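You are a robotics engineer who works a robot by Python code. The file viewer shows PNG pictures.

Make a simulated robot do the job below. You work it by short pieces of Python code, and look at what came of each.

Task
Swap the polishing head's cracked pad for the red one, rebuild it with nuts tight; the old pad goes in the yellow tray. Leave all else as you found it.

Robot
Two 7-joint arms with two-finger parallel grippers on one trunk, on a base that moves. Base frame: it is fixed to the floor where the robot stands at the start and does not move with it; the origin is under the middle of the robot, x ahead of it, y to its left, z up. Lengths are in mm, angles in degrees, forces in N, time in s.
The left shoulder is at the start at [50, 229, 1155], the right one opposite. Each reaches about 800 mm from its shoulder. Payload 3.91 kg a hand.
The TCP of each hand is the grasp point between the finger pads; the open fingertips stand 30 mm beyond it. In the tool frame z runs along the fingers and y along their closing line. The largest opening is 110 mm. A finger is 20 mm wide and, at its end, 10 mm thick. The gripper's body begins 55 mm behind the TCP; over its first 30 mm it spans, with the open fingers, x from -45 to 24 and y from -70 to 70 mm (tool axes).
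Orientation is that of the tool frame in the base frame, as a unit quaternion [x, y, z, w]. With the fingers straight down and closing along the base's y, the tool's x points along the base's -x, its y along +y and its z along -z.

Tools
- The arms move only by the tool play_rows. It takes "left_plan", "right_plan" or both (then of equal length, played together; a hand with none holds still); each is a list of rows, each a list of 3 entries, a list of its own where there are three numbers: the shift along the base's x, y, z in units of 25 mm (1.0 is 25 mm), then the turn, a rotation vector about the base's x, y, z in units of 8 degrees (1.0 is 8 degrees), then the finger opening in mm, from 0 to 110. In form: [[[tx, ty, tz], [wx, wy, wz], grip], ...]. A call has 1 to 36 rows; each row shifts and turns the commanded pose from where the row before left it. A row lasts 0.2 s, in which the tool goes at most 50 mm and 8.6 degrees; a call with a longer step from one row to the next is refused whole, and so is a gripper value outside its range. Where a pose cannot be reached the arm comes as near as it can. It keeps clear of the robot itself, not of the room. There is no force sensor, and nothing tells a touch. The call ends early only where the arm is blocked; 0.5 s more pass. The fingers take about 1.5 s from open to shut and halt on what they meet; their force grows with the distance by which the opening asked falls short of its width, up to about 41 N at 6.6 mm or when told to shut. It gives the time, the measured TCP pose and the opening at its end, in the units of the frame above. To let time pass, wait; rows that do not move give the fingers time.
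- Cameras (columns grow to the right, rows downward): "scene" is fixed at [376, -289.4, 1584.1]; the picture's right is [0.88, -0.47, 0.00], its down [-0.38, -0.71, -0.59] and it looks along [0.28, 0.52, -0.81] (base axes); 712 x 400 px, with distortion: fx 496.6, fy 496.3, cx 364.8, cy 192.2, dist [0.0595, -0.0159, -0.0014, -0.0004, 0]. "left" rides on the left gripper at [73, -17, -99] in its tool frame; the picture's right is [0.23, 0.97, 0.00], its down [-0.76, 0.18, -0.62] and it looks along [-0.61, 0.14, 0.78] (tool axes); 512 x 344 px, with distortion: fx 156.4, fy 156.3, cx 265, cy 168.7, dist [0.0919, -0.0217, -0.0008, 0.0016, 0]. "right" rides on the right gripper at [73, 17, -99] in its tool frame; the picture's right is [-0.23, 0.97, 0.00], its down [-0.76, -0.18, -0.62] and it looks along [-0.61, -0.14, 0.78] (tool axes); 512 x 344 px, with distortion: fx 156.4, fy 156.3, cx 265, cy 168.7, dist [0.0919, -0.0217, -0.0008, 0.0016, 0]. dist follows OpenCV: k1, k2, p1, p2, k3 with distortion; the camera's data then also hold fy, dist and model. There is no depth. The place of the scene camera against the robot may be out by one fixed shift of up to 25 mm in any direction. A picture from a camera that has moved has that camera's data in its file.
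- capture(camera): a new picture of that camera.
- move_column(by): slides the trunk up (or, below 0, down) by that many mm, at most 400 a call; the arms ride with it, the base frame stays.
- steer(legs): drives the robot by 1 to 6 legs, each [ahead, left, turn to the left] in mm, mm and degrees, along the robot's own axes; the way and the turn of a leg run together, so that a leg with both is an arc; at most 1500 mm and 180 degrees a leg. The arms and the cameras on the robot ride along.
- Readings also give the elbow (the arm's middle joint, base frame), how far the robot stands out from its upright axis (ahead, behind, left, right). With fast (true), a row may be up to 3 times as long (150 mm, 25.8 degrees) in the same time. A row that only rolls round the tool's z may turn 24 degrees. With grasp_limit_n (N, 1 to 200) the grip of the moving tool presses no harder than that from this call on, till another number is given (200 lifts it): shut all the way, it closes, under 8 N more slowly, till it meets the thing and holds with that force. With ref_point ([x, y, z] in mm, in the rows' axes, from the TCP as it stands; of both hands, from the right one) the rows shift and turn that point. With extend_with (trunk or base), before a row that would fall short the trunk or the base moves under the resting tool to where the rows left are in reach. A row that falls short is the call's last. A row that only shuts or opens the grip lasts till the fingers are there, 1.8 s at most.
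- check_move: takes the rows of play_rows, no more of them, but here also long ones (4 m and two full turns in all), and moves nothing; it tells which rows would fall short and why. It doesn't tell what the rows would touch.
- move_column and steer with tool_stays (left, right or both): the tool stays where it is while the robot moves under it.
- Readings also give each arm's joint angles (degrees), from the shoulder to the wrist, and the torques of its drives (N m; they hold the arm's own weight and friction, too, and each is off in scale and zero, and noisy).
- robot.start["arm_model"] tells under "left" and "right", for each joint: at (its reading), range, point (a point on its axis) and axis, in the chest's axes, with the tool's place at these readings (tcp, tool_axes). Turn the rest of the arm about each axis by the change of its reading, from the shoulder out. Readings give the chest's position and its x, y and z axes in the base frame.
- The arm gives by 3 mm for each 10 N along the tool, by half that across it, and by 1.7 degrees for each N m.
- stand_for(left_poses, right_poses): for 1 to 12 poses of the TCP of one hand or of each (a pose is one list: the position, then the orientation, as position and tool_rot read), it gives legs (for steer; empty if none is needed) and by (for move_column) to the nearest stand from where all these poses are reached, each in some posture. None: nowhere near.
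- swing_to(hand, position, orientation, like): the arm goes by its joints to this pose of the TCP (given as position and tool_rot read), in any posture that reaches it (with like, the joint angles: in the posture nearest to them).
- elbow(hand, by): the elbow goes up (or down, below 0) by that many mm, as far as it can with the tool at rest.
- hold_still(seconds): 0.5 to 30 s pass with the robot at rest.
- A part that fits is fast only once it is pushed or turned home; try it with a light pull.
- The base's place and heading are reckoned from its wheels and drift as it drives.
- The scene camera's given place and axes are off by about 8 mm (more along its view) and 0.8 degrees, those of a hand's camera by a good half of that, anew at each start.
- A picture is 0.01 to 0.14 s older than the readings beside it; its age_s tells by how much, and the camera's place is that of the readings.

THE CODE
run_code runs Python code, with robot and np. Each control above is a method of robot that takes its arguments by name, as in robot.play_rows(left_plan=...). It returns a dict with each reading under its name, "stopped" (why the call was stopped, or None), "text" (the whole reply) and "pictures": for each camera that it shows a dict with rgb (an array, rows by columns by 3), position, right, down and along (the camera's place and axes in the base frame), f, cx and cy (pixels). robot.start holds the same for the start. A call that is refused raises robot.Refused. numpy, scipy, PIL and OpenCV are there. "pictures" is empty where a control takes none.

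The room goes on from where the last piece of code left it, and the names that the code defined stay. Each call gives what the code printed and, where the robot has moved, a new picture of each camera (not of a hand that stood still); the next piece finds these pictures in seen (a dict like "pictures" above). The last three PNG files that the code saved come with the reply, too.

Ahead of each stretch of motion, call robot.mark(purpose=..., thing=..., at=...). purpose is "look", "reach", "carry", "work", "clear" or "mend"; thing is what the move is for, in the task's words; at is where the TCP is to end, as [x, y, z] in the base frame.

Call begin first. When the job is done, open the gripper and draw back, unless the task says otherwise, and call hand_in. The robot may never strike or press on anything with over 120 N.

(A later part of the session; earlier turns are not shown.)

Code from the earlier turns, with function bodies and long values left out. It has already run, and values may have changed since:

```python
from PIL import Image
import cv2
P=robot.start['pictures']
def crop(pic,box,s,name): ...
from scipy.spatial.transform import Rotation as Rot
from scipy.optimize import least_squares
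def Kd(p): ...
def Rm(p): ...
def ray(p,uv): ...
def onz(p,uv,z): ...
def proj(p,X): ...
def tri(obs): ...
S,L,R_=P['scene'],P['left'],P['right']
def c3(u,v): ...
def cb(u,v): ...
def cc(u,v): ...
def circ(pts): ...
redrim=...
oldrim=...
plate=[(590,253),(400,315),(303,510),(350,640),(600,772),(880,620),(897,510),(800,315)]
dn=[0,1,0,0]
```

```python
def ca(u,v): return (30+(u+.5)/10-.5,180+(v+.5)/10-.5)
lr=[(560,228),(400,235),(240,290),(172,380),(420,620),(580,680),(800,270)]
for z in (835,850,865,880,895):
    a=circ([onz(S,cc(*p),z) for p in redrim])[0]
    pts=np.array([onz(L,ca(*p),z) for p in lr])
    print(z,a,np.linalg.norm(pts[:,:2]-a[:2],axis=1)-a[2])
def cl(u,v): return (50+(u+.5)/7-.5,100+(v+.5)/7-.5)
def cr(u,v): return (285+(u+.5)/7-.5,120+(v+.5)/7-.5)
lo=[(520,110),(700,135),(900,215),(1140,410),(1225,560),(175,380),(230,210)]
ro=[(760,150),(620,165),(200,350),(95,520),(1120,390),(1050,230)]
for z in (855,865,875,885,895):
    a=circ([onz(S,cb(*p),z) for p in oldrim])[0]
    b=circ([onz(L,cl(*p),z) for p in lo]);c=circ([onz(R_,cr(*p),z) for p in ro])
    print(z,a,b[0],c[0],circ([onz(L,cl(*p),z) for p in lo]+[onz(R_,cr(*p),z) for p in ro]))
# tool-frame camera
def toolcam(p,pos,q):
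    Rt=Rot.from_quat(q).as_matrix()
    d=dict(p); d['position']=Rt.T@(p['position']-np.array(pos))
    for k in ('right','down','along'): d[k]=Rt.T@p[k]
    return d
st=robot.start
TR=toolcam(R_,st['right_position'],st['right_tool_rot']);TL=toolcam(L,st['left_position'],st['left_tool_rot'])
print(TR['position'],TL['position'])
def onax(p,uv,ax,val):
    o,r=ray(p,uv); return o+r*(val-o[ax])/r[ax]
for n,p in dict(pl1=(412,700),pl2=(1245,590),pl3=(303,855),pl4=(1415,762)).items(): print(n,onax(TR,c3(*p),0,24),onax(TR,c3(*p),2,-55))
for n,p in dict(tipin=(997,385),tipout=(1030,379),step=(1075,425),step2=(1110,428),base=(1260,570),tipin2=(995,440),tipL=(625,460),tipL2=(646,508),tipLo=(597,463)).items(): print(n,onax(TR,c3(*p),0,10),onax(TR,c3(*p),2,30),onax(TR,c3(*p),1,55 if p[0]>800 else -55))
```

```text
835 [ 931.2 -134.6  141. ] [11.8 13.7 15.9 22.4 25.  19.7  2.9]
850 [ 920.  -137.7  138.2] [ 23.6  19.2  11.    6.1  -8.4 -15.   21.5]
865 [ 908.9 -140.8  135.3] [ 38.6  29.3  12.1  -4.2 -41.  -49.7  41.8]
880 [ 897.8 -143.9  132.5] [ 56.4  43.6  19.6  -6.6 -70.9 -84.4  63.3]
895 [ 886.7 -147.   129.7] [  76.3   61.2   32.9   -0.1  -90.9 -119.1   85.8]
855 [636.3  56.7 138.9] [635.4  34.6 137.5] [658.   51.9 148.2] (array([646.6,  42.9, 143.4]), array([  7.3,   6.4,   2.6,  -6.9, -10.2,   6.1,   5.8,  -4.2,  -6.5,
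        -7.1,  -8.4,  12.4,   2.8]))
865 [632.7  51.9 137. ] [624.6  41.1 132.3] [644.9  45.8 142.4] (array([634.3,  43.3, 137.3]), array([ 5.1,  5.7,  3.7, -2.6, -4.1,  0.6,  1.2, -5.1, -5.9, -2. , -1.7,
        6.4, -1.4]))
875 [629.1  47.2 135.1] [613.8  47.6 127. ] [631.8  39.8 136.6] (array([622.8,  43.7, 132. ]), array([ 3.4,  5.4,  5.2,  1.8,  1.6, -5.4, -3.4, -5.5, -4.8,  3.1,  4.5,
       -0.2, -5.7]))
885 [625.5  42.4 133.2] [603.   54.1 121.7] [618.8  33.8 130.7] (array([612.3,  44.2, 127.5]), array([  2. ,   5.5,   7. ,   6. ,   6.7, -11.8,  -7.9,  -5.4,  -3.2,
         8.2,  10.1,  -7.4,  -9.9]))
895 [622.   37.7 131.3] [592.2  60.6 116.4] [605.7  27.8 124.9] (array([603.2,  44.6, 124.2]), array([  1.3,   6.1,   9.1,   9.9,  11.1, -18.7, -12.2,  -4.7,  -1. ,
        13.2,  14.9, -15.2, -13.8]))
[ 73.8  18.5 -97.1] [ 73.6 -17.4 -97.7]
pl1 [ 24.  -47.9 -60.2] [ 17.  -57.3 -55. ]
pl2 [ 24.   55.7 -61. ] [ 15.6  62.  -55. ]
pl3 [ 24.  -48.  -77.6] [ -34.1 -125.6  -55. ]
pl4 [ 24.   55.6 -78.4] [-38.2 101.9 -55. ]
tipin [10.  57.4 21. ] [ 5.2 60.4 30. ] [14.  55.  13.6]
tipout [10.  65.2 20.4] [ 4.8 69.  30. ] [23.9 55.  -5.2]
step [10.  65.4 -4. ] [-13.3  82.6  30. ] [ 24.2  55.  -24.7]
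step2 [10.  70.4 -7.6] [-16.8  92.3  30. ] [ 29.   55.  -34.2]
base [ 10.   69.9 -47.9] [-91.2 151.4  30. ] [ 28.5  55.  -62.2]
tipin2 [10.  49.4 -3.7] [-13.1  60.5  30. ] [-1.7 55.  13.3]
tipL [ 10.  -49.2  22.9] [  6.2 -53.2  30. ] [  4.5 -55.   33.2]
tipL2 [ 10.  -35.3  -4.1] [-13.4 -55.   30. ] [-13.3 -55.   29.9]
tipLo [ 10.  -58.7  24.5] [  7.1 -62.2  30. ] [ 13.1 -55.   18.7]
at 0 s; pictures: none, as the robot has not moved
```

```python
AM=robot.start['arm_model']
def fk(h,q):
    m=AM[h];Rr=np.eye(3);t=np.zeros(3);pts=[]
    for i in range(7):
        a=np.array(m['axis'][i]);a=a/np.linalg.norm(a);p=np.array(m['point'][i])
        pts.append(Rr@p+t)
        Ri=Rot.from_rotvec(a*np.radians(q[i]-m['at'][i])).as_matrix()
        t=t+Rr@(p-Ri@p);Rr=Rr@Ri
    return Rr@np.array(m['tcp'])+t,Rr@np.array(m['tool_axes']).T,pts
def Rdown(yaw):
    return Rot.from_euler('z',yaw,degrees=True).as_matrix()@np.diag([-1.,1,-1])
def ik(h,pos,Rt,base,cz,q0=None):
    Rb=Rot.from_euler('z',base[2],degrees=True).as_matrix()
    p=Rb.T@(np.array(pos)-[base[0],base[1],cz]);Rl=Rb.T@Rt
    q0=np.array(AM[h]['at']) if q0 is None else np.array(q0)
    rg=np.array(AM[h]['range'])
    def f(q):
        a,b,_=fk(h,q)
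        return np.r_[a-p,200*Rot.from_matrix(b@Rl.T).as_rotvec(),0.003*(q-q0)[:6]]
    r=least_squares(f,q0,bounds=(rg[:,0]-[0,0,0,0,0,0,400],rg[:,1]+[0,0,0,0,0,0,400]))
    return r.x,np.linalg.norm(r.fun[:6])
for base in [(150,-20,20),(150,0,25),(160,-10,15)]:
    print(base)
    for n,h,p,y in [('red','right',(831,-191,890),-58),('old','right',(549,-5,900),-58),('tray','right',(514,-441,865),-58),('nutfar','right',(674,52,920),0),('nutl','right',(608,86,920),0),('blk32','right',(722,103,920),32),('blk-28','right',(725,-5,920),-28),('blk-88','right',(634,-62,920),92),('knob','left',(631,48,930),0),('blk92','left',(627,154,920),-88),('blk152','left',(535,97,920),-28),('blk212','left',(539,-11,920),32)]:
        q,e=ik(h,p,Rdown(y),base,1154); print('  ',n,q,round(e,1))
for pose in ([980,-138,900],[1000,300,900],[100,1000,900],[820,-191,890]):
    print(pose,robot.stand_for(right_poses=[pose+dn])['text'])
```

```text
(150, -20, 20)
   red [ 80.8  43.7 -87.2  54.2 -93.3  83.2 -91.4] 0.0
   old [  79.9   39.5  -91.   117.  -100.3   87.   -24.2] 0.0
   tray [  80.3  118.4 -104.5  119.7  -97.7   67.8  -99.8] 0.0
   nutfar [  83.6   26.6  -88.5   82.9  -95.5   88.  -103.7] 0.0
   nutl [ 83.3  22.7 -89.2  91.9 -96.2  88.5 -90.8] 0.0
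   blk32 [  84.6   13.1  -88.6   58.5  -94.6   87.4 -146.5] 0.0
   blk-28 [ 83.6  32.9 -87.8  77.9 -95.   87.6 -87. ] 0.0
   blk-88 [  82.1   49.   -88.1  107.4  -96.2   87.6 -193.6] 0.0
   knob [ 78.7  -7.  -79.7  63.7  74.7 -95.3  49. ] 0.0
   blk92 [ 76.7   8.7 -78.   73.2  74.4 -95.5 -45.6] 0.0
   blk152 [ 73.7  11.4 -79.9  97.   74.9 -98.4  35. ] 0.0
   blk212 [ 75.   -6.6 -82.8  84.6  74.2 -97.3 101.3] 0.0
(150, 0, 25)
   red [ 79.7  55.6 -87.1  61.8 -92.5  82.3 -90.8] 0.0
   old [  79.2   50.5  -91.   124.2 -101.    86.2  -22.9] 0.0
   tray [  81.7  127.9 -106.6  117.2  -96.2   67.1 -107.1] 0.0
   nutfar [  83.    38.1  -88.    92.1  -95.6   87.8 -101.1] 0.0
   nutl [ 82.8  33.7 -88.7 100.9 -96.4  88.4 -87.8] 0.0
   blk32 [  84.    25.9  -88.1   70.9  -94.9   87.5 -142. ] 0.0
   blk-28 [ 82.9  44.7 -87.4  86.6 -94.9  87.3 -85.1] 0.0
   blk-88 [  81.6   60.6  -88.2  113.9  -96.    86.6 -193.6] 0.0
   knob [ 79.6 -17.9 -80.7  53.2  74.5 -93.9  44.8] 0.0
   blk92 [ 77.7  -1.6 -79.3  65.2  74.1 -94.6 -48.1] 0.0
   blk152 [ 74.6   2.2 -81.4  90.5  74.5 -97.9  33. ] 0.0
   blk212 [ 75.5 -15.9 -84.   76.7  74.  -96.3  98. ] 0.0
(160, -10, 15)
   red [ 81.3  36.9 -87.5  50.4 -93.7  83.5 -93.4] 0.0
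   old [  80.1   34.7  -91.3  115.6 -100.4   87.3  -25.7] 0.0
   tray [  79.7  112.2 -102.8  118.4  -97.5   68.5  -99.7] 0.0
   nutfar [  83.7   21.1  -88.8   80.9  -95.6   88.1 -105.2] 0.0
   nutl [ 83.4  17.6 -89.5  90.3 -96.3  88.6 -92.3] 0.0
   blk32 [  84.7    7.1  -88.9   55.6  -94.6   87.3 -148.5] 0.0
   blk-28 [ 83.8  27.1 -88.2  75.6 -95.1  87.7 -88.5] 0.0
   blk-88 [  82.3   43.6  -88.3  105.6  -96.4   88.  -195. ] 0.0
   knob [ 77.7   0.1 -79.2  72.9  75.  -96.4  55.8] 0.0
   blk92 [ 75.3  16.2 -77.2  82.5  74.8 -96.5 -39.2] 0.0
   blk152 [ 72.8  16.8 -79.4 103.6  75.1 -99.   41.1] 0.0
   blk212 [ 74.5  -1.9 -82.4  90.6  74.4 -98.  107.4] 0.0
[980, -138, 900] legs: None
by: None
[1000, 300, 900] legs: None
by: None
[100, 1000, 900] legs: [[-75.0, 825.0, 0.0]]
by: 0.0
[820, -191, 890] legs: [[150.0, 0.0, 0.0], [0.0, 0.0, 60.0]]
by: 0.0
at 0 s; pictures: scene
```

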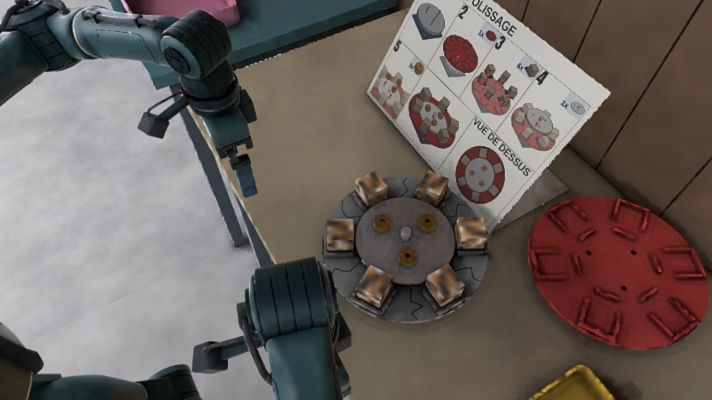

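```python
def rel(pos,yaw,base):
    Rb=Rot.from_euler('z',base[2],degrees=True).as_matrix()
    return Rb.T@(np.array(pos)-[base[0],base[1],0]),yaw-base[2]
base=(150,-20,20)
for n,h,p,y in [('red','right',(831,-191,885),-58),('red+','right',(831,-191,980),-58),('red++','right',(855,-191,885),-58),('tray','right',(514,-441,865),-58),('old','right',(549,-5,900),-58),('blk32','right',(722,103,920),32),('knob','left',(631,48,930),0),('blk212','left',(539,-11,920),32)]:
    pp,yy=rel(p,y,base)
    d=(pp-np.array(st[h+'_position']))/25
    r=robot.check_move(**{h+'_plan':[[list(d),[0,0,yy/8],60]]})
    print(n,pp,r['text'])
```

```text
red [ 581.4 -393.6  885. ] every row is in reach
red+ [ 581.4 -393.6  980. ] every row is in reach
red++ [ 604.  -401.8  885. ] every row is in reach
tray [ 198.1 -520.1  865. ] every row is in reach
old [ 380.1 -122.4  900. ] every row is in reach
blk32 [579.6 -80.1 920. ] every row is in reach
knob [ 475.2 -100.6  930. ] left hand would fall short: row 1 (row 1: the arm would meet the other arm; short by 23.0 mm and 1.0 degrees; the last pose is in reach with the trunk moved by -50.0 mm; with extend_with the robot looks for a place from which the rows are in reach)
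blk212 [ 368.6 -124.6  920. ] left hand would fall short: row 1 (row 1: the arm would meet the other arm; short by 107.0 mm and 4.0 degrees; the last pose is in reach with the trunk moved by -350.0 mm; with extend_with the robot looks for a place from which the rows are in reach)
at 0 s; pictures: scene
```

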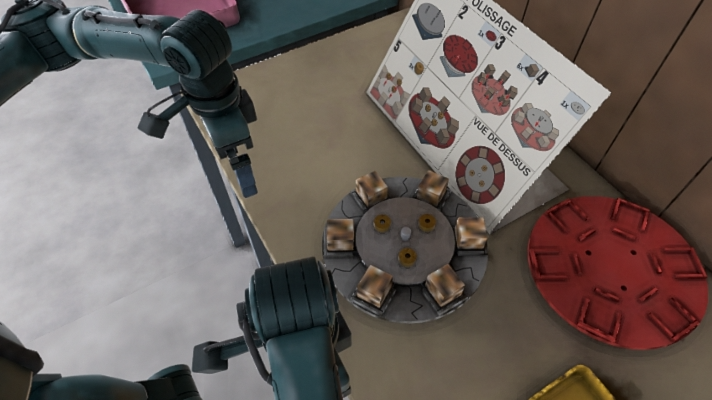

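```python
robot.mark(purpose='reach',thing="polishing head's nuts",at=[566,-10,1012])
r=robot.steer(legs=[[147,-38,18]])
print(r['text'])
```

```text
t: 1.7
left_position: [490.9, 326.2, 1018.8]
left_tool_rot: [-0.153, 0.988, 0.0, 0.0]
left_gripper_width: 109.9
left_joint angles: [78.6, 50.2, -65.8, 110.5, 88.5, -106.9, 58.6]
left_joint torques: [15.63, 1.44, 3.7, -0.85, 0.14, -0.02, -0.06]
left_elbow: [262.0, 502.3, 1120.6]
right_position: [567.5, -5.3, 1012.7]
right_tool_rot: [-0.153, 0.988, 0.0, 0.0]
right_gripper_width: 110.3
right_joint angles: [91.1, 37.7, -82.4, 113.3, -85.9, 97.2, -104.1]
right_joint torques: [10.7, 0.05, 7.9, -1.03, 0.21, -0.02, -0.02]
right_elbow: [561.9, -307.2, 1164.8]
trunk travel left (down, up): [-375.0, 128.0]
robot x, y, heading: [148.3, -12.8, 17.6]
stands out: [474.0, 295.0, 525.0, 464.0]
chest position: [150.7, -13.4, 1154.5]
chest axes: [[0.9532, 0.3022, -0.0003], [-0.3022, 0.9532, -0.0001], [0.0003, 0.0002, 1.0]]
at 2 s; pictures: scene, right, left
```

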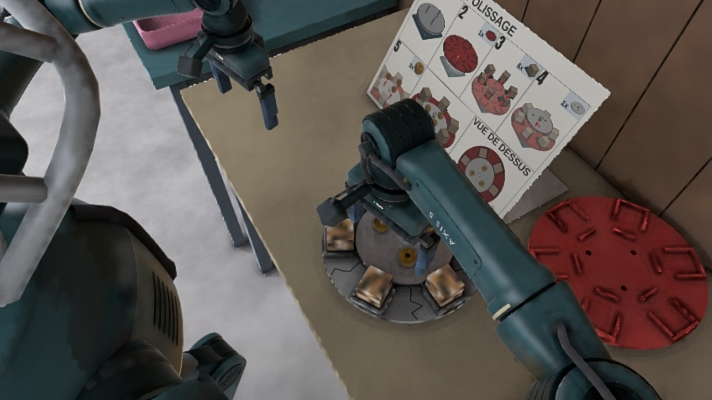

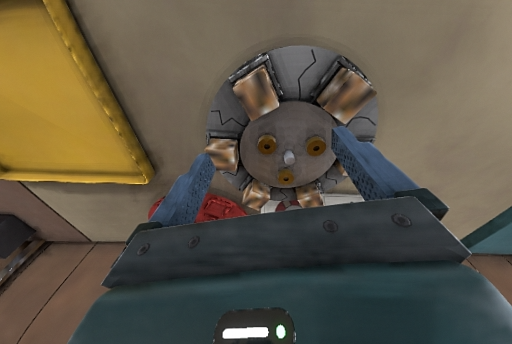

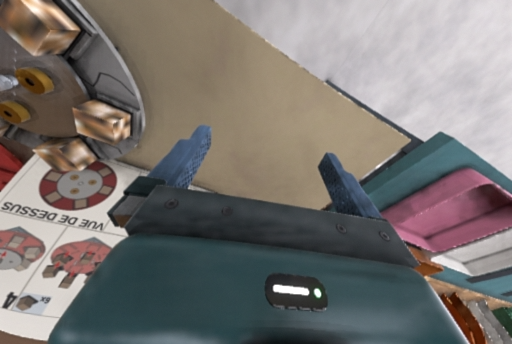

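```python
import pickle
DB=[]   # every picture with the hand's reading
def logpics(r,pics,tag):
    out={}
    for k,p in pics.items():
        p=dict(p);p['cam']=k;p['tag']=tag
        if k!='scene':
            p['tcp']=np.array(r[k+'_position'],float);p['q']=np.array(r[k+'_tool_rot'],float);p['w']=r[k+'_gripper_width'];p['j']=r[k+'_joint angles']
        DB.append(p);out[k]=p
    return out
P0=logpics(st,P,'start')
def cap(cam,tag=''):
    r=robot.capture(camera=cam)
    return logpics(r,r['pictures'],tag)[cam]
r2=robot.capture(camera='right');print(r2.keys());print(r2['text']);print(r2['right_tool_rot'],r2['right_position'])
R1=cap('right','drv');L1=cap('left','drv');S1=cap('scene','drv')
print(repr(R1['right'].tolist()),R1['position'].tolist())
def grid(pic,box,s,name,marks=None,step=10,gain=1.0):
    x0,y0,x1,y1=box
    a=pic['rgb'][y0:y1,x0:x1]
    if gain!=1: a=np.clip(255*(a/255.)**(1/gain),0,255).astype(np.uint8)
    im=cv2.resize(np.ascontiguousarray(a),None,fx=s,fy=s,interpolation=cv2.INTER_CUBIC)
    f=lambda u,v:(int(round((u-x0+.5)*s-.5)),int(round((v-y0+.5)*s-.5)))
    for u in range((x0//step+1)*step,x1,step):
        X=f(u,0)[0];cv2.line(im,(X,0),(X,8),(0,255,255),1);cv2.putText(im,str(u),(X-12,20),0,.38,(0,255,255),1)
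    for v in range((y0//step+1)*step,y1,step):
        Y=f(0,v)[1];cv2.line(im,(0,Y),(8,Y),(0,255,255),1);cv2.putText(im,str(v),(10,Y+4),0,.38,(0,255,255),1)
    if marks is not None:
        for u,v in marks:
            if abs(u)<5000 and abs(v)<5000: cv2.circle(im,f(u,v),2,(0,255,0),-1)
    if name: Image.fromarray(im).save(name)
    return im
grid(R1,(195,35,395,225),6,'a.png',gain=1.3)
grid(L1,(0,0,160,180),7,'b.png',gain=1.3)
```

```text
dict_keys(['stopped', 'text', 'taken', 'pictures'])
taken
Traceback (most recent call last):
  File "code10", line 16, in <module>
    r2=robot.capture(camera='right');print(r2.keys());print(r2['text']);print(r2['right_tool_rot'],r2['right_position'])
                                                                              ~~^^^^^^^^^^^^^^^^^^
KeyError: 'right_tool_rot'
at 2 s; pictures: none, as the robot has not moved
```

```python
last=r
print(r['right_tool_rot'],r['right_position'],r2['pictures']['right'].keys(),r2['pictures']['right']['position'].tolist(),r2['pictures']['right']['right'].tolist())
def cap(cam,tag=''):
    rr=robot.capture(camera=cam)
    return logpics(last,rr['pictures'],tag)[cam]
R1=cap('right','drv');L1=cap('left','drv');S1=cap('scene','drv')
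def grid(pic,box,s,name,marks=None,step=10,gain=1.0):
    x0,y0,x1,y1=box
    a=pic['rgb'][y0:y1,x0:x1]
    if gain!=1: a=np.clip(255*(a/255.)**(1/gain),0,255).astype(np.uint8)
    im=cv2.resize(np.ascontiguousarray(a),None,fx=s,fy=s,interpolation=cv2.INTER_CUBIC)
    f=lambda u,v:(int(round((u-x0+.5)*s-.5)),int(round((v-y0+.5)*s-.5)))
    for u in range((x0//step+1)*step,x1,step):
        X=f(u,0)[0];cv2.line(im,(X,0),(X,8),(0,255,255),1);cv2.putText(im,str(u),(X-12,20),0,.38,(0,255,255),1)
    for v in range((y0//step+1)*step,y1,step):
        Y=f(0,v)[1];cv2.line(im,(0,Y),(8,Y),(0,255,255),1);cv2.putText(im,str(v),(10,Y+4),0,.38,(0,255,255),1)
    if marks is not None:
        for u,v in marks:
            if abs(u)<5000 and abs(v)<5000: cv2.circle(im,f(u,v),2,(0,255,0),-1)
    if name: Image.fromarray(im).save(name)
    return im
grid(R1,(195,35,395,225),6,'a.png',gain=1.3)
grid(L1,(0,0,160,180),7,'b.png',gain=1.3)
```

```text
[-0.153, 0.988, 0.0, 0.0] [567.5, -5.3, 1012.7] dict_keys(['position', 'right', 'down', 'along', 'f', 'cx', 'cy', 'fy', 'dist', 'model', 'age_s', 'rgb']) [491.6, -11.1, 1110.3] [-0.0769, 0.997, 0.0004]
at 2 s; pictures: a.png, b.png
```

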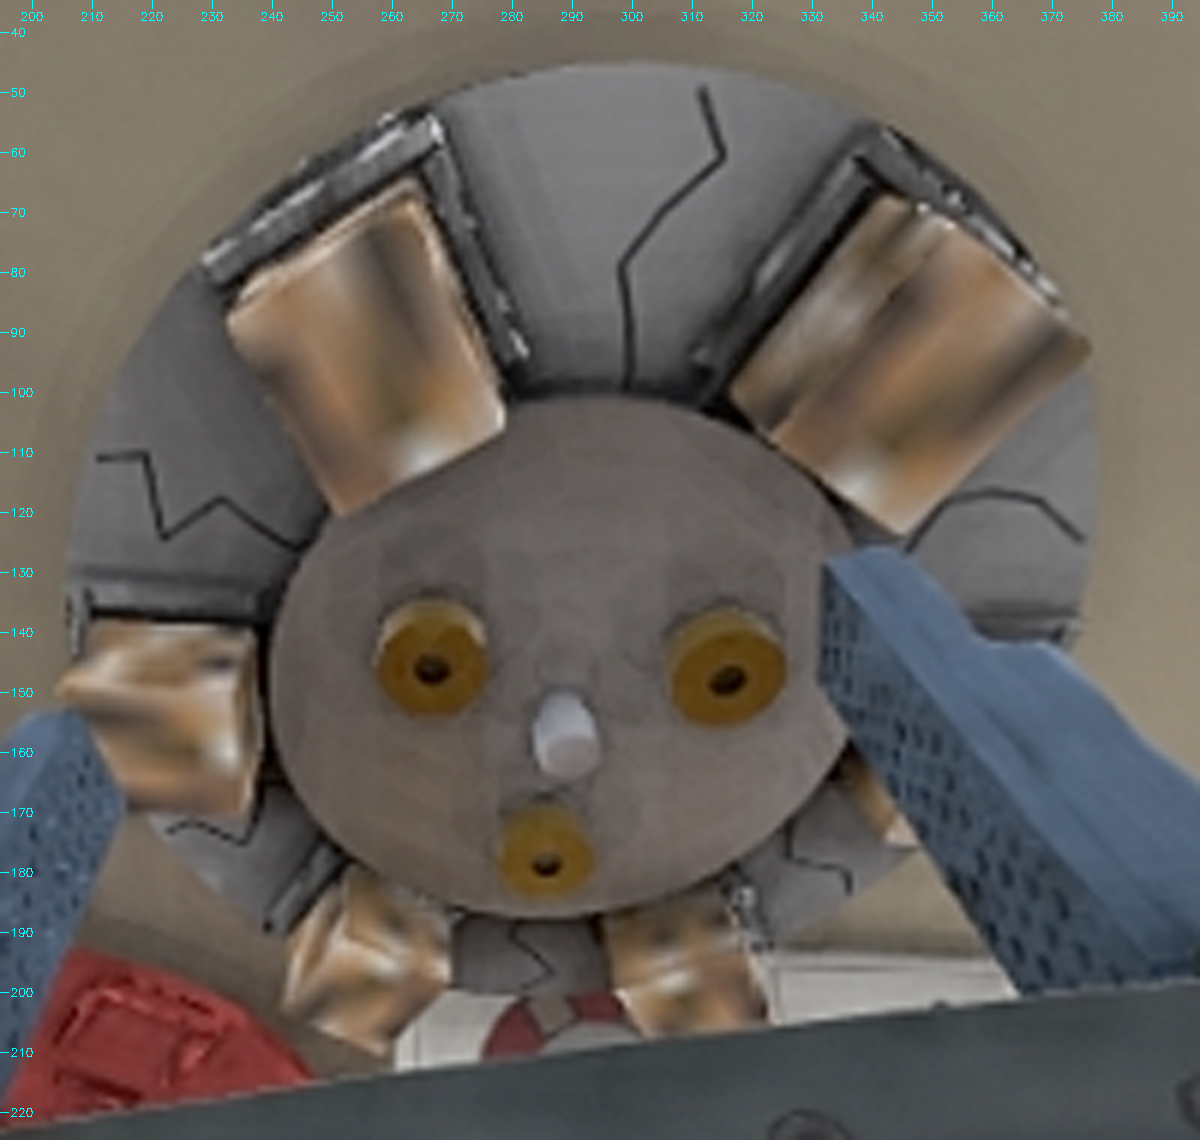

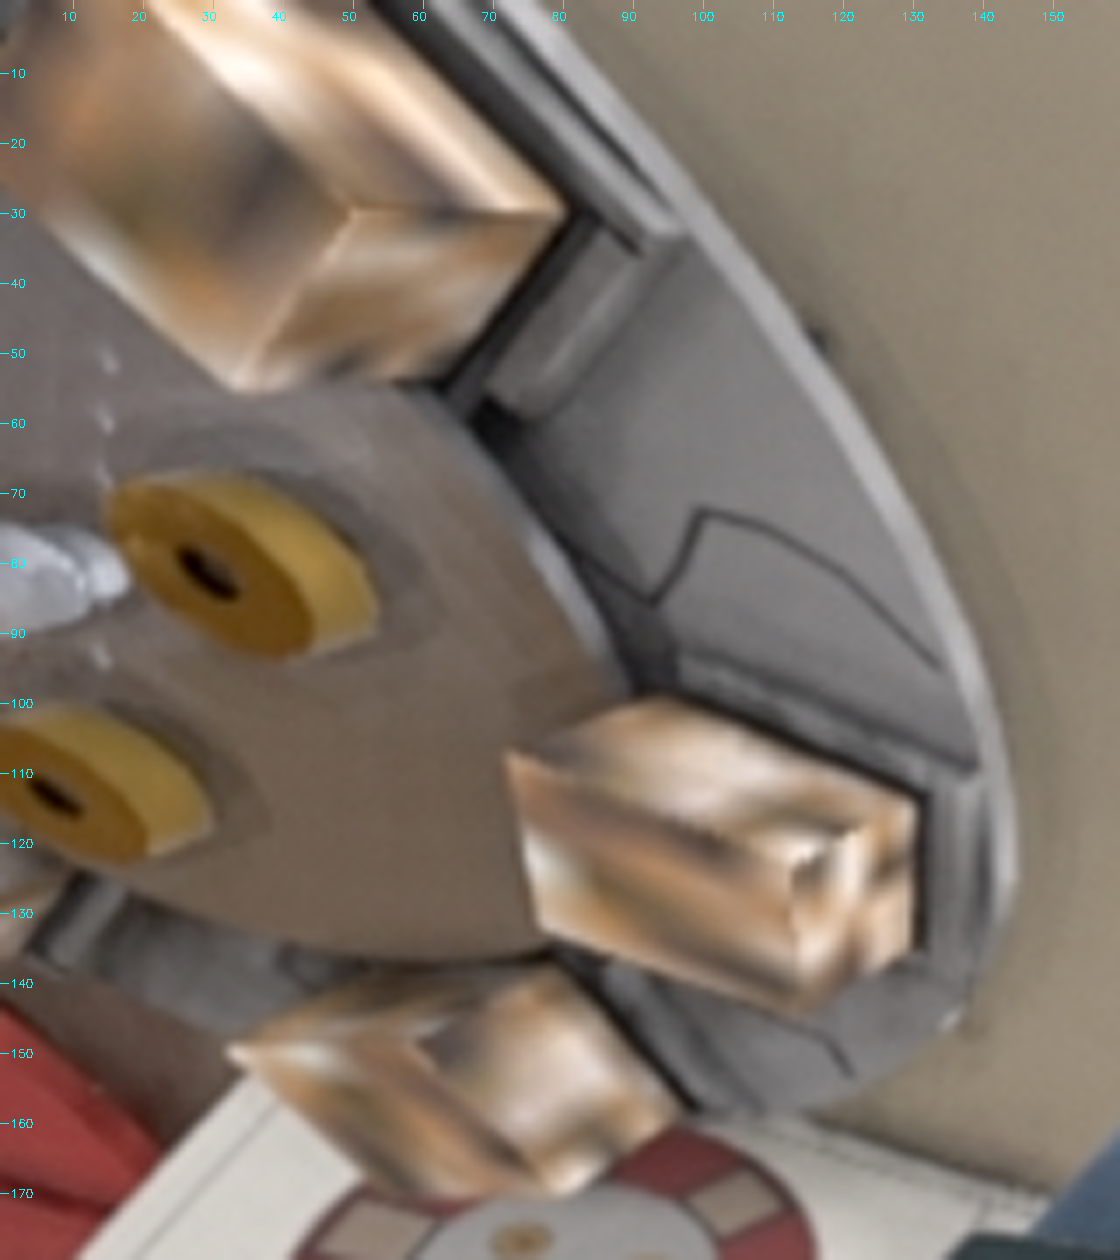

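```python
a=grid(R_,(320,118,375,168),12,None,step=5,gain=1.3);b=grid(R_,(175,140,230,190),12,None,step=5,gain=1.3)
c=grid(L1,(170,115,225,165),12,None,step=5,gain=1.3);d=grid(L1,(308,142,363,192),12,None,step=5,gain=1.3)
Image.fromarray(np.vstack([np.hstack([b,a]),np.hstack([c,d])])).save('a.png')
```

```text
at 2 s; pictures: a.png
```

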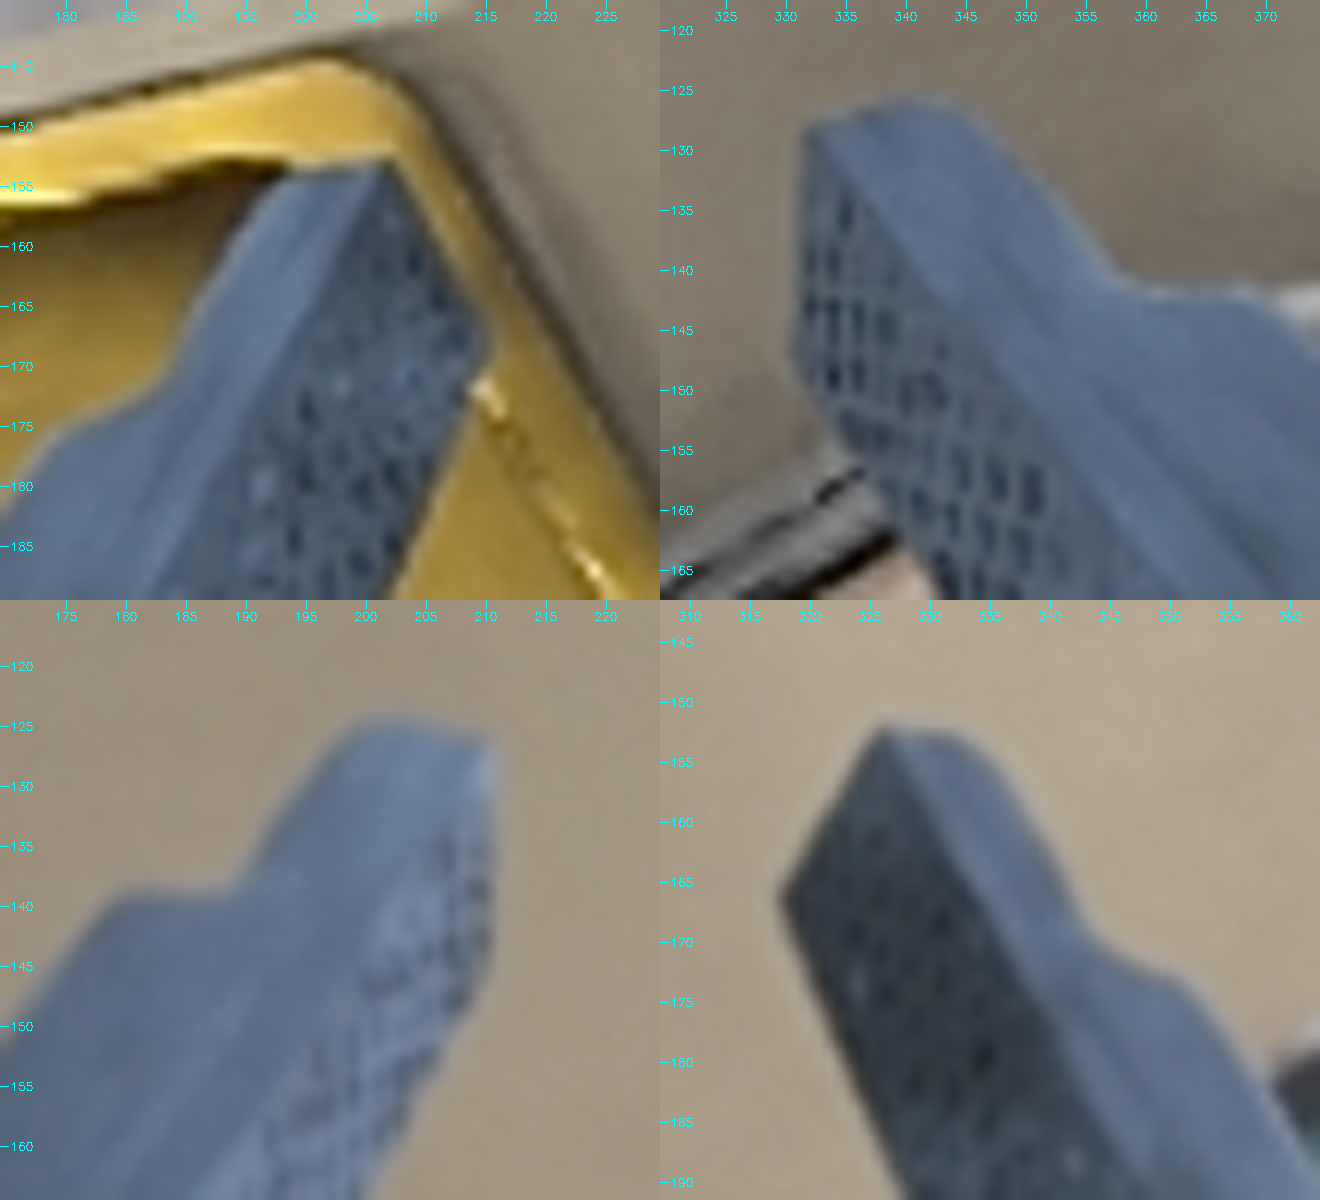

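```python
np.set_printoptions(precision=2,suppress=True)
# nominal mounts in tool frame
def mount(p):
    Rt=Rot.from_quat(p['q']).as_matrix()
    return Rt.T@(p['position']-p['tcp']),Rm(p)@Rt
M0={}
for h in ('left','right'):
    ms=[mount(p) for p in DB if p['cam']==h]
    print(h,[m[0] for m in ms])
    M0[h]=(np.mean([m[0] for m in ms],0),Rot.from_matrix([m[1] for m in ms]).mean().as_matrix())
CAL={'left':np.zeros(6),'right':np.zeros(6),'scene':np.zeros(6),'base':np.zeros(3)}
def toolR(p):  # tool rotation from the camera's axes (finer than the quaternion)
    return Rm(p).T@M0[p['cam']][1]
def fix(p,C=None):
    C=CAL if C is None else C
    d=dict(p);c=C[p['cam']];Rc=Rm(p);pos=np.array(p['position'],float)
    if p['cam']=='scene':
        pos=pos+c[:3];Rc=Rot.from_rotvec(np.radians(c[3:])).as_matrix()@Rc
    else:
        Rt=toolR(p);pos=p['tcp']+Rt@(M0[p['cam']][0]+c[:3]);Rc=Rot.from_rotvec(np.radians(c[3:])).as_matrix()@Rc
        if p['tag']=='start':
            Rb=Rot.from_euler('z',C['base'][2],degrees=True).as_matrix();pos=Rb@pos+[C['base'][0],C['base'][1],0];Rc=Rc@Rb.T
    d['position']=pos;d['right'],d['down'],d['along']=Rc
    return d
def tcam(h,C=None):
    C=CAL if C is None else C
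    d=dict(P0[h]);c=C[h];d['position']=M0[h][0]+c[:3]
    d['right'],d['down'],d['along']=Rot.from_rotvec(np.radians(c[3:])).as_matrix()@M0[h][1]
    return d
FING=[('right',(10,55.1,30),(331.5,128.2)),('right',(-10,55.1,30),(330.3,148.3)),('right',(10,-55.1,30),(207.2,152.4)),('right',(-10,-55.1,30),(215.6,168.0)),
('left',(10,-55,30),(211,126)),('left',(-10,-55,30),(210.3,146)),('left',(10,55,30),(326,151.7)),('left',(-10,55,30),(317.2,166.3))]
S0,L0,R0=P0['scene'],P0['left'],P0['right']
OBS={'nA':[(R1,(266.6,146.2)),(S0,cb(615,602)),(L0,cl(535,562))],
'nB':[(R1,(315.9,147.8)),(S0,cb(464,399)),(L1,(29.4,81.8))],
'nC':[(R1,(285.6,178.7)),(S0,cb(735,394)),(L1,(7.6,113.2))],
'c1':[(R1,(315,60.6)),(S0,cb(182,683)),(L0,cl(722,200))],
'c2':[(R1,(298.2,79)),(S0,cb(275,697)),(L0,cl(675,260))],
'c3':[(R1,(219,110.4)),(S0,cb(642,950)),(R0,cr(155,487))],
'c4':[(R1,(222,124.3)),(S0,cb(703,906)),(R0,cr(167,523))],
'c5':[(R1,(231.4,118)),(S0,cb(633,875)),(R0,cr(205,500))],
'b152a':[(R1,(376.3,92.5)),(S0,cb(133,386)),(L1,(50,29.6)),(R0,cr(1100,338))],
'b152b':[(R1,(345,123.8)),(S0,cb(290,384)),(L1,(33.8,55)),(R0,cr(940,468))],
}
def BA(OBS,verbose=True,ws=None):
    names=list(OBS)
    X0=np.array([tri([(fix(p),uv) for p,uv in OBS[n]])[0] for n in names])
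    def un(x): return {'left':x[:6],'right':x[6:12],'scene':x[12:18],'base':x[18:21]},x[21:].reshape(-1,3)
    def f(x,rep=False):
        C,X=un(x);res=[];cache={}
        for n,Xn in zip(names,X):
            e=[]
            for p,uv in OBS[n]:
                if id(p) not in cache: cache[id(p)]=fix(p,C)
                e.append(proj(cache[id(p)],Xn)[0]-uv)
            if rep: print(n,Xn,np.round(np.array(e),1).tolist())
            res+=list(np.ravel(e)/0.4)
        tc={h:tcam(h,C) for h in ('left','right')}
        for h,Xt,uv in FING:
            e=proj(tc[h],Xt)[0]-uv;res+=list(e/0.5)
            if rep: print(h,Xt,e)
        for h in ('left','right'): res+=list(C[h][:3]/3)+list(C[h][3:]/0.4)
        res+=list(C['scene'][:3]/12)+list(C['scene'][3:]/0.7)+list(C['base']/[3,3,.4])
        return np.array(res)
    x0=np.r_[CAL['left'],CAL['right'],CAL['scene'],CAL['base'],X0.ravel()]
    s=least_squares(f,x0,loss='soft_l1',f_scale=2)
    C,X=un(s.x)
    if verbose: f(s.x,True)
    print(C);CAL.update(C)
    return dict(zip(names,X))
PT=BA(OBS)
```

```text
left [array([ 73.6, -17.4, -97.7]), array([ 74.5 , -15.91, -96.9 ])]
right [array([ 73.8 ,  18.49, -97.06]), array([ 74.1 ,  17.43, -97.6 ])]
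nA [608.19  -1.31 903.91] [[0.4, -0.3], [0.2, 0.4], [-0.1, 0.5]]
nB [604.05  69.9  906.01] [[-0.0, 0.0], [0.1, -0.2], [0.0, -0.2]]
nC [667.48  36.48 906.8 ] [[0.0, -0.0], [-0.0, 0.1], [-0.0, 0.1]]
c1 [506.23  45.8  874.01] [[-0.2, 0.1], [-0.3, -0.1], [-0.0, -0.1]]
c2 [526.17  30.98 872.66] [[0.1, 0.3], [-0.2, 0.0], [-0.1, -0.2]]
c3 [573.57 -73.82 876.41] [[-0.2, 0.3], [-0.2, -0.3], [-0.2, -0.4]]
c4 [593.55 -71.18 875.02] [[0.2, -0.3], [0.1, -0.1], [-0.2, 0.2]]
c5 [582.01 -57.03 877.14] [[-0.4, -0.0], [0.3, 0.0], [1.3, -0.4]]
b152a [526.53 107.93 916.49] [[-0.2, 0.0], [0.7, 0.1], [0.2, -0.3], [0.5, 0.1]]
b152b [561.27  89.99 916.71] [[0.1, -0.6], [-0.6, 0.0], [-0.1, 0.6], [-0.5, 0.4]]
right (10, 55.1, 30) [-0.16 -0.51]
right (-10, 55.1, 30) [-0.08  0.07]
right (10, -55.1, 30) [-0.14 -0.08]
right (-10, -55.1, 30) [0.43 0.9 ]
left (10, -55, 30) [-0.28  0.11]
left (-10, -55, 30) [ 0.21 -0.52]
left (10, 55, 30) [ 0.17 -0.41]
left (-10, 55, 30) [-0.19  0.67]
{'left': array([ 4.23, -4.1 , -3.98,  0.5 ,  0.37,  0.52]), 'right': array([ 1.5 , -3.71,  3.95, -0.06, -0.39,  0.65]), 'scene': array([ 3.31, -3.15, -8.69,  0.33, -0.  , -0.11]), 'base': array([ 2.37,  1.37, -0.26])}
at 2 s; pictures: none, as the robot has not moved
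```

```python
M0['left']=(np.array([73.5,-17.5,-98.5]),M0['left'][1]);M0['right']=(np.array([73.5,17.5,-98.5]),M0['right'][1])
def tcpc(p): return p['position']-toolR(p)@M0[p['cam']][0]
def tcpfk(r,h):
    a,b,_=fk(h,r[h+'_joint angles']);A=np.array(r['chest axes']).T
    return A@a+r['chest position']
for p in DB:
    if p['cam']!='scene': print(p['cam'],p['tcp'],tcpc(p),tcpfk(st if p['tag']=='start' else last,p['cam']))
for p in DB:
    if p['cam']!='scene': p['tcp_read']=p['tcp'];p['tcp']=tcpc(p)
_lp=logpics
def logpics(r,pics,tag):
    o=_lp(r,pics,tag)
    for p in o.values():
        if p['cam']!='scene': p['tcp_read']=p['tcp'];p['tcp']=tcpc(p)
    return o
OBS['tray']=[(R1,(148,183)),(S0,cc(345,925)),(L0,c3(120,578))]
OBS['tc']=[(L1,(416,139)),(S1,(181,92)),(L0,c3(1412,403))]
PT=BA(OBS)
def ring(c,r,n=24): return np.array([[c[0]+r*np.cos(a),c[1]+r*np.sin(a),c[2]] for a in np.linspace(0,2*np.pi,n,endpoint=False)])
Cn=(PT['nA']+PT['nB']+PT['nC'])/3;print(Cn)
fR,fL=fix(R1),fix(L1)
print('nutB dia',np.linalg.norm(onz(fR,(306.4,148),PT['nB'][2])-onz(fR,(325.7,146),PT['nB'][2])))
pts=np.vstack([ring(PT[n]-[0,0,dz],15) for n in('nA','nB','nC') for dz in (0,14)]+[ring(Cn-[0,0,14],80,60),ring(Cn-[0,0,31],132,60),ring(Cn+[0,0,20],7,10)])
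grid(R1,(195,35,395,225),6,'a.png',proj(fR,pts),gain=1.3)
grid(L1,(0,0,160,180),7,'b.png',proj(fL,pts),gain=1.3)
```

```text
right [ 399.2 -119.6 1012.2] [ 398.91 -118.65 1010.78] [ 399.04 -118.54 1011.06]
left [ 427.1  221.2 1018.2] [ 427.02  221.38 1017.43] [ 426.69  221.42 1016.98]
right [ 567.5   -5.3 1012.7] [ 566.93   -5.51 1011.79] [ 567.03   -6.4  1011.25]
left [ 490.9  326.2 1018.8] [ 489.47  327.32 1017.17] [ 490.65  326.   1017.13]
nA [607.81  -1.32 902.22] [[0.5, -0.2], [0.2, 0.5], [-0.0, 0.6]]
nB [603.82  70.5  903.74] [[0.1, -0.1], [0.2, -0.0], [0.0, -0.1]]
nC [667.75  37.15 904.21] [[0.3, -0.1], [0.1, 0.4], [-0.1, 0.2]]
c1 [505.14  45.31 873.58] [[-0.4, -0.1], [-0.4, -0.2], [0.1, 0.2]]
c2 [525.13  30.62 872.01] [[-0.1, 0.1], [-0.2, -0.0], [0.0, -0.0]]
c3 [573.2  -74.06 874.42] [[-0.1, 0.4], [-0.4, -0.2], [-0.5, -0.3]]
c4 [593.31 -71.34 872.93] [[0.3, -0.1], [-0.0, -0.0], [-0.5, 0.3]]
c5 [581.71 -57.22 874.99] [[-0.3, 0.1], [0.2, 0.1], [1.0, -0.3]]
b152a [525.79 108.5  914.65] [[-0.1, -0.1], [0.8, 0.0], [0.2, -0.3], [0.3, 0.4]]
b152b [560.74  90.59 914.69] [[0.3, -0.8], [-0.5, 0.0], [-0.1, 0.6], [-0.7, 0.6]]
tray [ 753.88 -244.04  849.77] [[0.1, -0.1], [0.2, -0.3], [-0.2, -0.7]]
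tc [408.65 624.24 811.31] [[-3.6, -0.3], [0.0, -0.1], [0.9, -0.0]]
right (10, 55.1, 30) [-0.18 -0.5 ]
right (-10, 55.1, 30) [-0.09  0.08]
right (10, -55.1, 30) [-0.14  0.02]
right (-10, -55.1, 30) [0.42 1.03]
left (10, -55, 30) [-0.13 -0.16]
left (-10, -55, 30) [ 0.23 -0.71]
left (10, 55, 30) [ 0.16 -0.24]
left (-10, 55, 30) [-0.23  0.87]
{'left': array([ 3.81, -3.52, -3.32,  0.12,  0.19,  0.66]), 'right': array([ 1.76, -3.55,  4.97, -0.2 , -0.47,  0.6 ]), 'scene': array([ 0.6 , -7.56, -8.74,  0.07,  0.05,  0.1 ]), 'base': array([ 1.67, -2.75,  0.06])}
[626.46  35.44 903.39]
nutB dia 27.253632624002556
at 2 s; pictures: a.png, b.png
```

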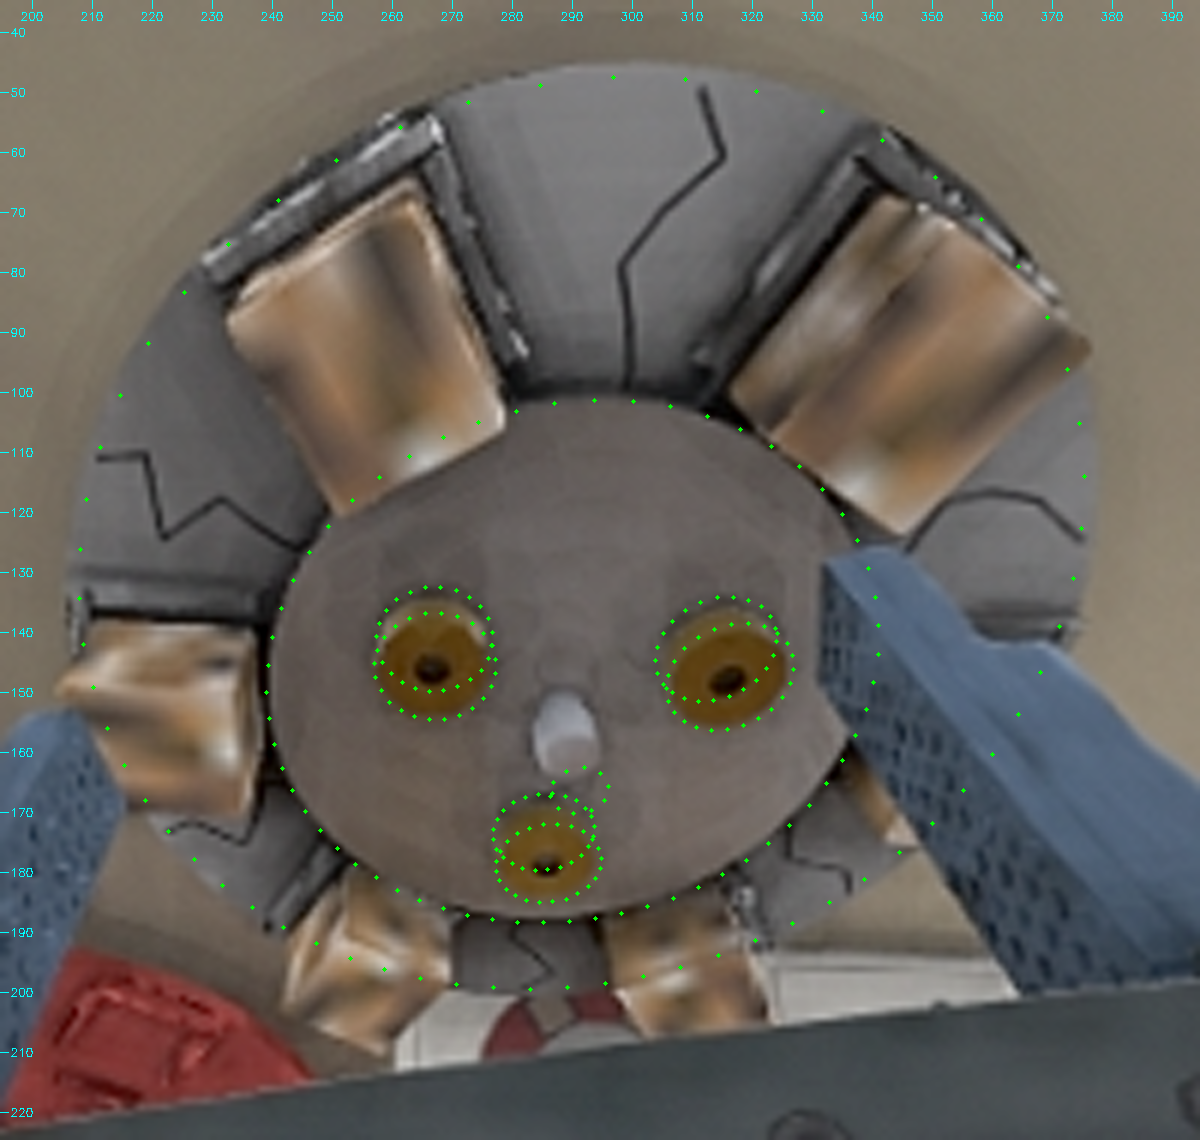

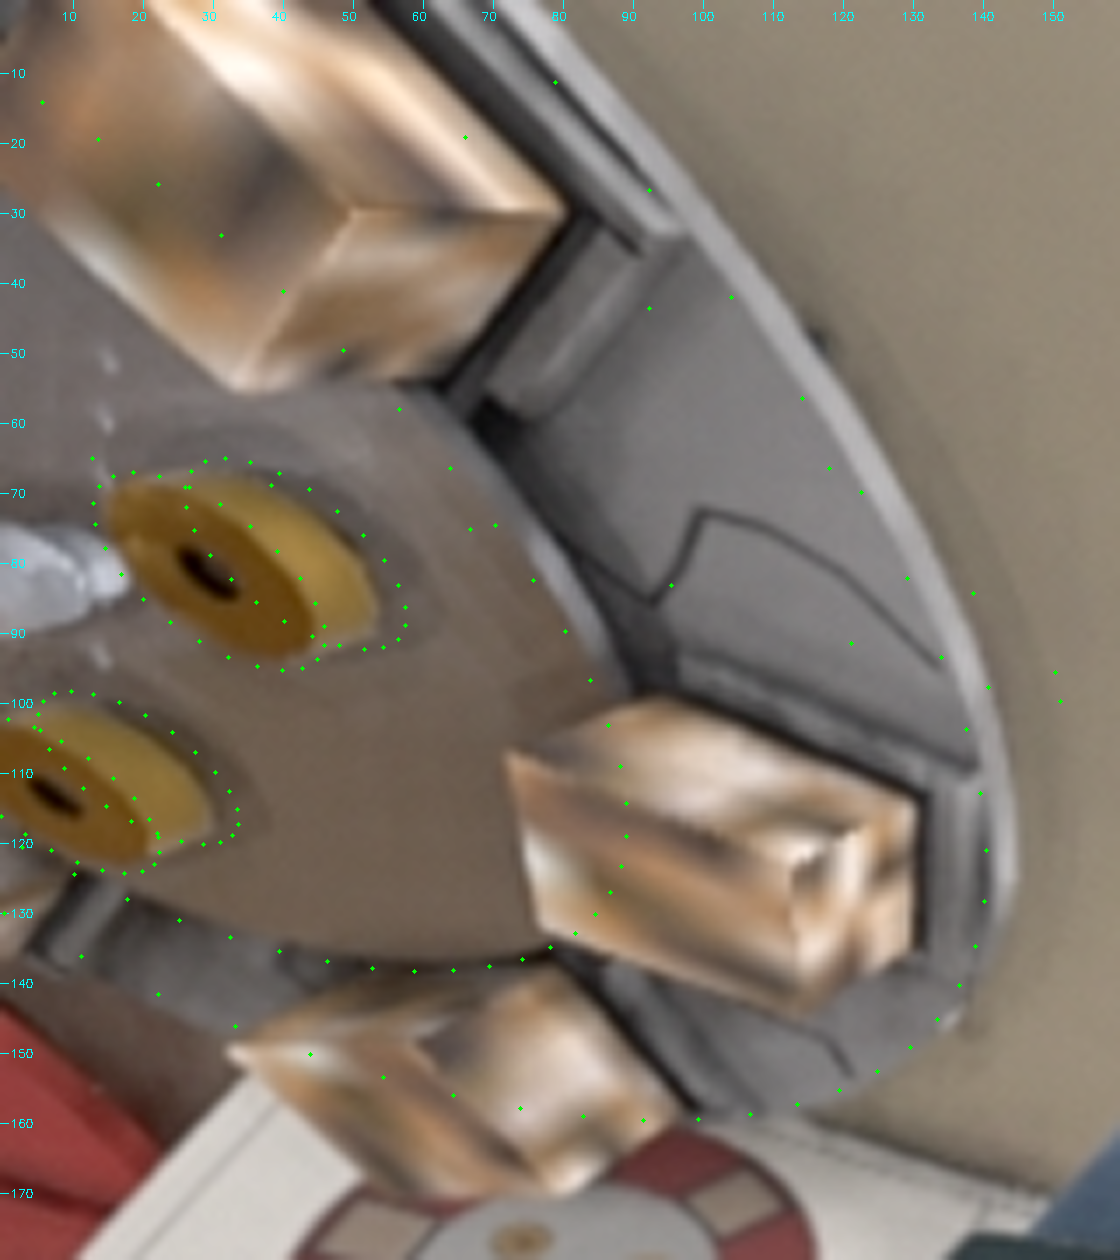

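```python
del OBS['tc']
CMD={'right':[np.array([567.1,-5.7,1011.5]),17.6,110.],'left':[np.array([490.3,326.5,1017.4]),17.6,110.]}
HIST=[]
def yawof(q):
    M=Rot.from_quat(q).as_matrix(); return np.degrees(np.arctan2(-M[1,0],-M[0,0]))
def tilt(q): return Rot.from_quat(q).as_matrix()[:2,2]*57.3
def seg(a,b,step=40,turn=8.4,n=None):
    # a,b=(pos,yaw,grip); list of absolute poses after a
    n=n or max(1,int(np.ceil(max(np.linalg.norm(np.array(b[0])-a[0])/step,abs(b[1]-a[1])/turn)-1e-9)))
    return [(np.array(a[0])+(np.array(b[0],float)-a[0])*k/n,a[1]+(b[1]-a[1])*k/n,a[2]+(b[2]-a[2])*k/n) for k in range(1,n+1)]
def torows(h,poses):
    p,y,g=CMD[h];rows=[]
    for P_,Y_,G_ in poses:
        rows.append([[float(v) for v in (np.array(P_)-p)/25],[0.,0.,float((Y_-y)/8)],float(G_)]);p,y=np.array(P_,float),Y_
    return rows
def report(r,h):
    c=CMD[h]
    print(f"t={r['t']} {h} cmd {c[0]} yaw {c[1]:.1f} | read-cmd {np.array(r[h+'_position'])-c[0]} fk-cmd {tcpfk(r,h)-c[0]} dyaw {(yawof(r[h+'_tool_rot'])-c[1]+180)%360-180:.1f} tilt {tilt(r[h+'_tool_rot'])} w {r[h+'_gripper_width']} j7 {r[h+'_joint angles'][6]} tq {r[h+'_joint torques']}", 'STOPPED '+str(r['stopped']) if r['stopped'] else '')
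def play(right=None,left=None,quiet=False,**kw):
    global last
    pl={h:list(p) for h,p in (('right',right),('left',left)) if p}
    n=max(len(p) for p in pl.values())
    for p in pl.values(): p+= [p[-1]]*(n-len(p))
    for i in range(0,n,36):
        args={h+'_plan':torows(h,p[i:i+36]) for h,p in pl.items()}
        r=robot.play_rows(**args,**kw);last=r
        for h,p in pl.items():
            e=p[i:i+36][-1];CMD[h]=[np.array(e[0],float),e[1],e[2]]
            HIST.append((h,CMD[h][0].copy(),CMD[h][1],r[h+'_position'],r[h+'_tool_rot'],tcpfk(r,h),r[h+'_joint angles'],r[h+'_joint torques']))
        if r['stopped'] or 'short' in r['text']:
            print(r['text']);raise RuntimeError('stopped')
    if not quiet:
        for h in pl: report(r,h)
    return r
def check(right=None,left=None):
    pl={h:list(p) for h,p in (('right',right),('left',left)) if p}
    n=max(len(p) for p in pl.values())
    for p in pl.values(): p+= [p[-1]]*(n-len(p))
    t=robot.check_move(**{h+'_plan':torows(h,p) for h,p in pl.items()})['text'];print(t);return t
BASE=(150.7,-13.4,17.6)
for n in ('nA','nB','nC'):
    q,e=ik('right',[*PT[n][:2],922],Rdown(17.6),BASE,1154.5,last['right_joint angles']);print(n,q,e)
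tg=(np.array([608,-1,965.]),-110,38)
ps=seg(CMD['right'],tg)
check(right=ps+seg(tg,(tg[0],-232,38),turn=24))
robot.mark(purpose='reach',thing='near nut',at=[608,-1,922])
play(right=ps)
R2=cap('right','a1')
```

```text
nA [  82.69   36.52  -88.66  104.58  -96.44   88.56 -111.93] 3.9605927241071215e-05
nB [  83.38   23.43  -89.15   94.32  -96.2    88.68 -109.08] 7.71150076495405e-05
nC [  83.64   27.11  -88.46   85.33  -95.54   88.18 -121.78] 0.00010601272568162719
every row is in reach
t=5.3 right cmd [608.  -1. 965.] yaw -110.0 | read-cmd [1.1 0.1 1. ] fk-cmd [1.38 0.1  1.47] dyaw -0.5 tilt [0. 0.] w 38.1 j7 16.0 tq [11.3, -0.14, 8.04, -0.47, 0.11, -0.1, -0.06]
at 5 s; pictures: scene, right
```

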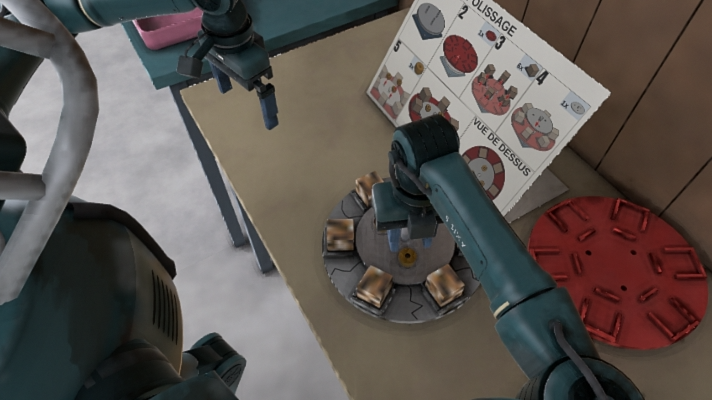

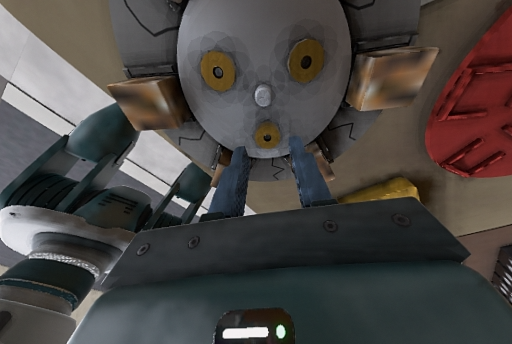

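```python
play(right=seg(CMD['right'],(CMD['right'][0],-254,38),turn=24))
R3=cap('right','a2')
grid(R2,(170,20,370,200),6,'a.png',proj(fix(R2),[PT[n] for n in('nA','nB','nC')]),gain=1.3)
grid(R3,(170,60,390,220),6,'b.png',proj(fix(R3),[PT[n] for n in('nA','nB','nC')]),gain=1.3)
```

```text
t=7.1 right cmd [608.  -1. 965.] yaw -254.0 | read-cmd [ 1.2  0.3 -0.2] fk-cmd [ 0.49 -0.01  0.67] dyaw 0.0 tilt [ 0.02 -0.16] w 38.1 j7 159.9 tq [11.59, -0.81, 8.46, -0.77, 0.24, 0.1, 0.01]
at 7 s; pictures: scene, right, a.png, b.png
```

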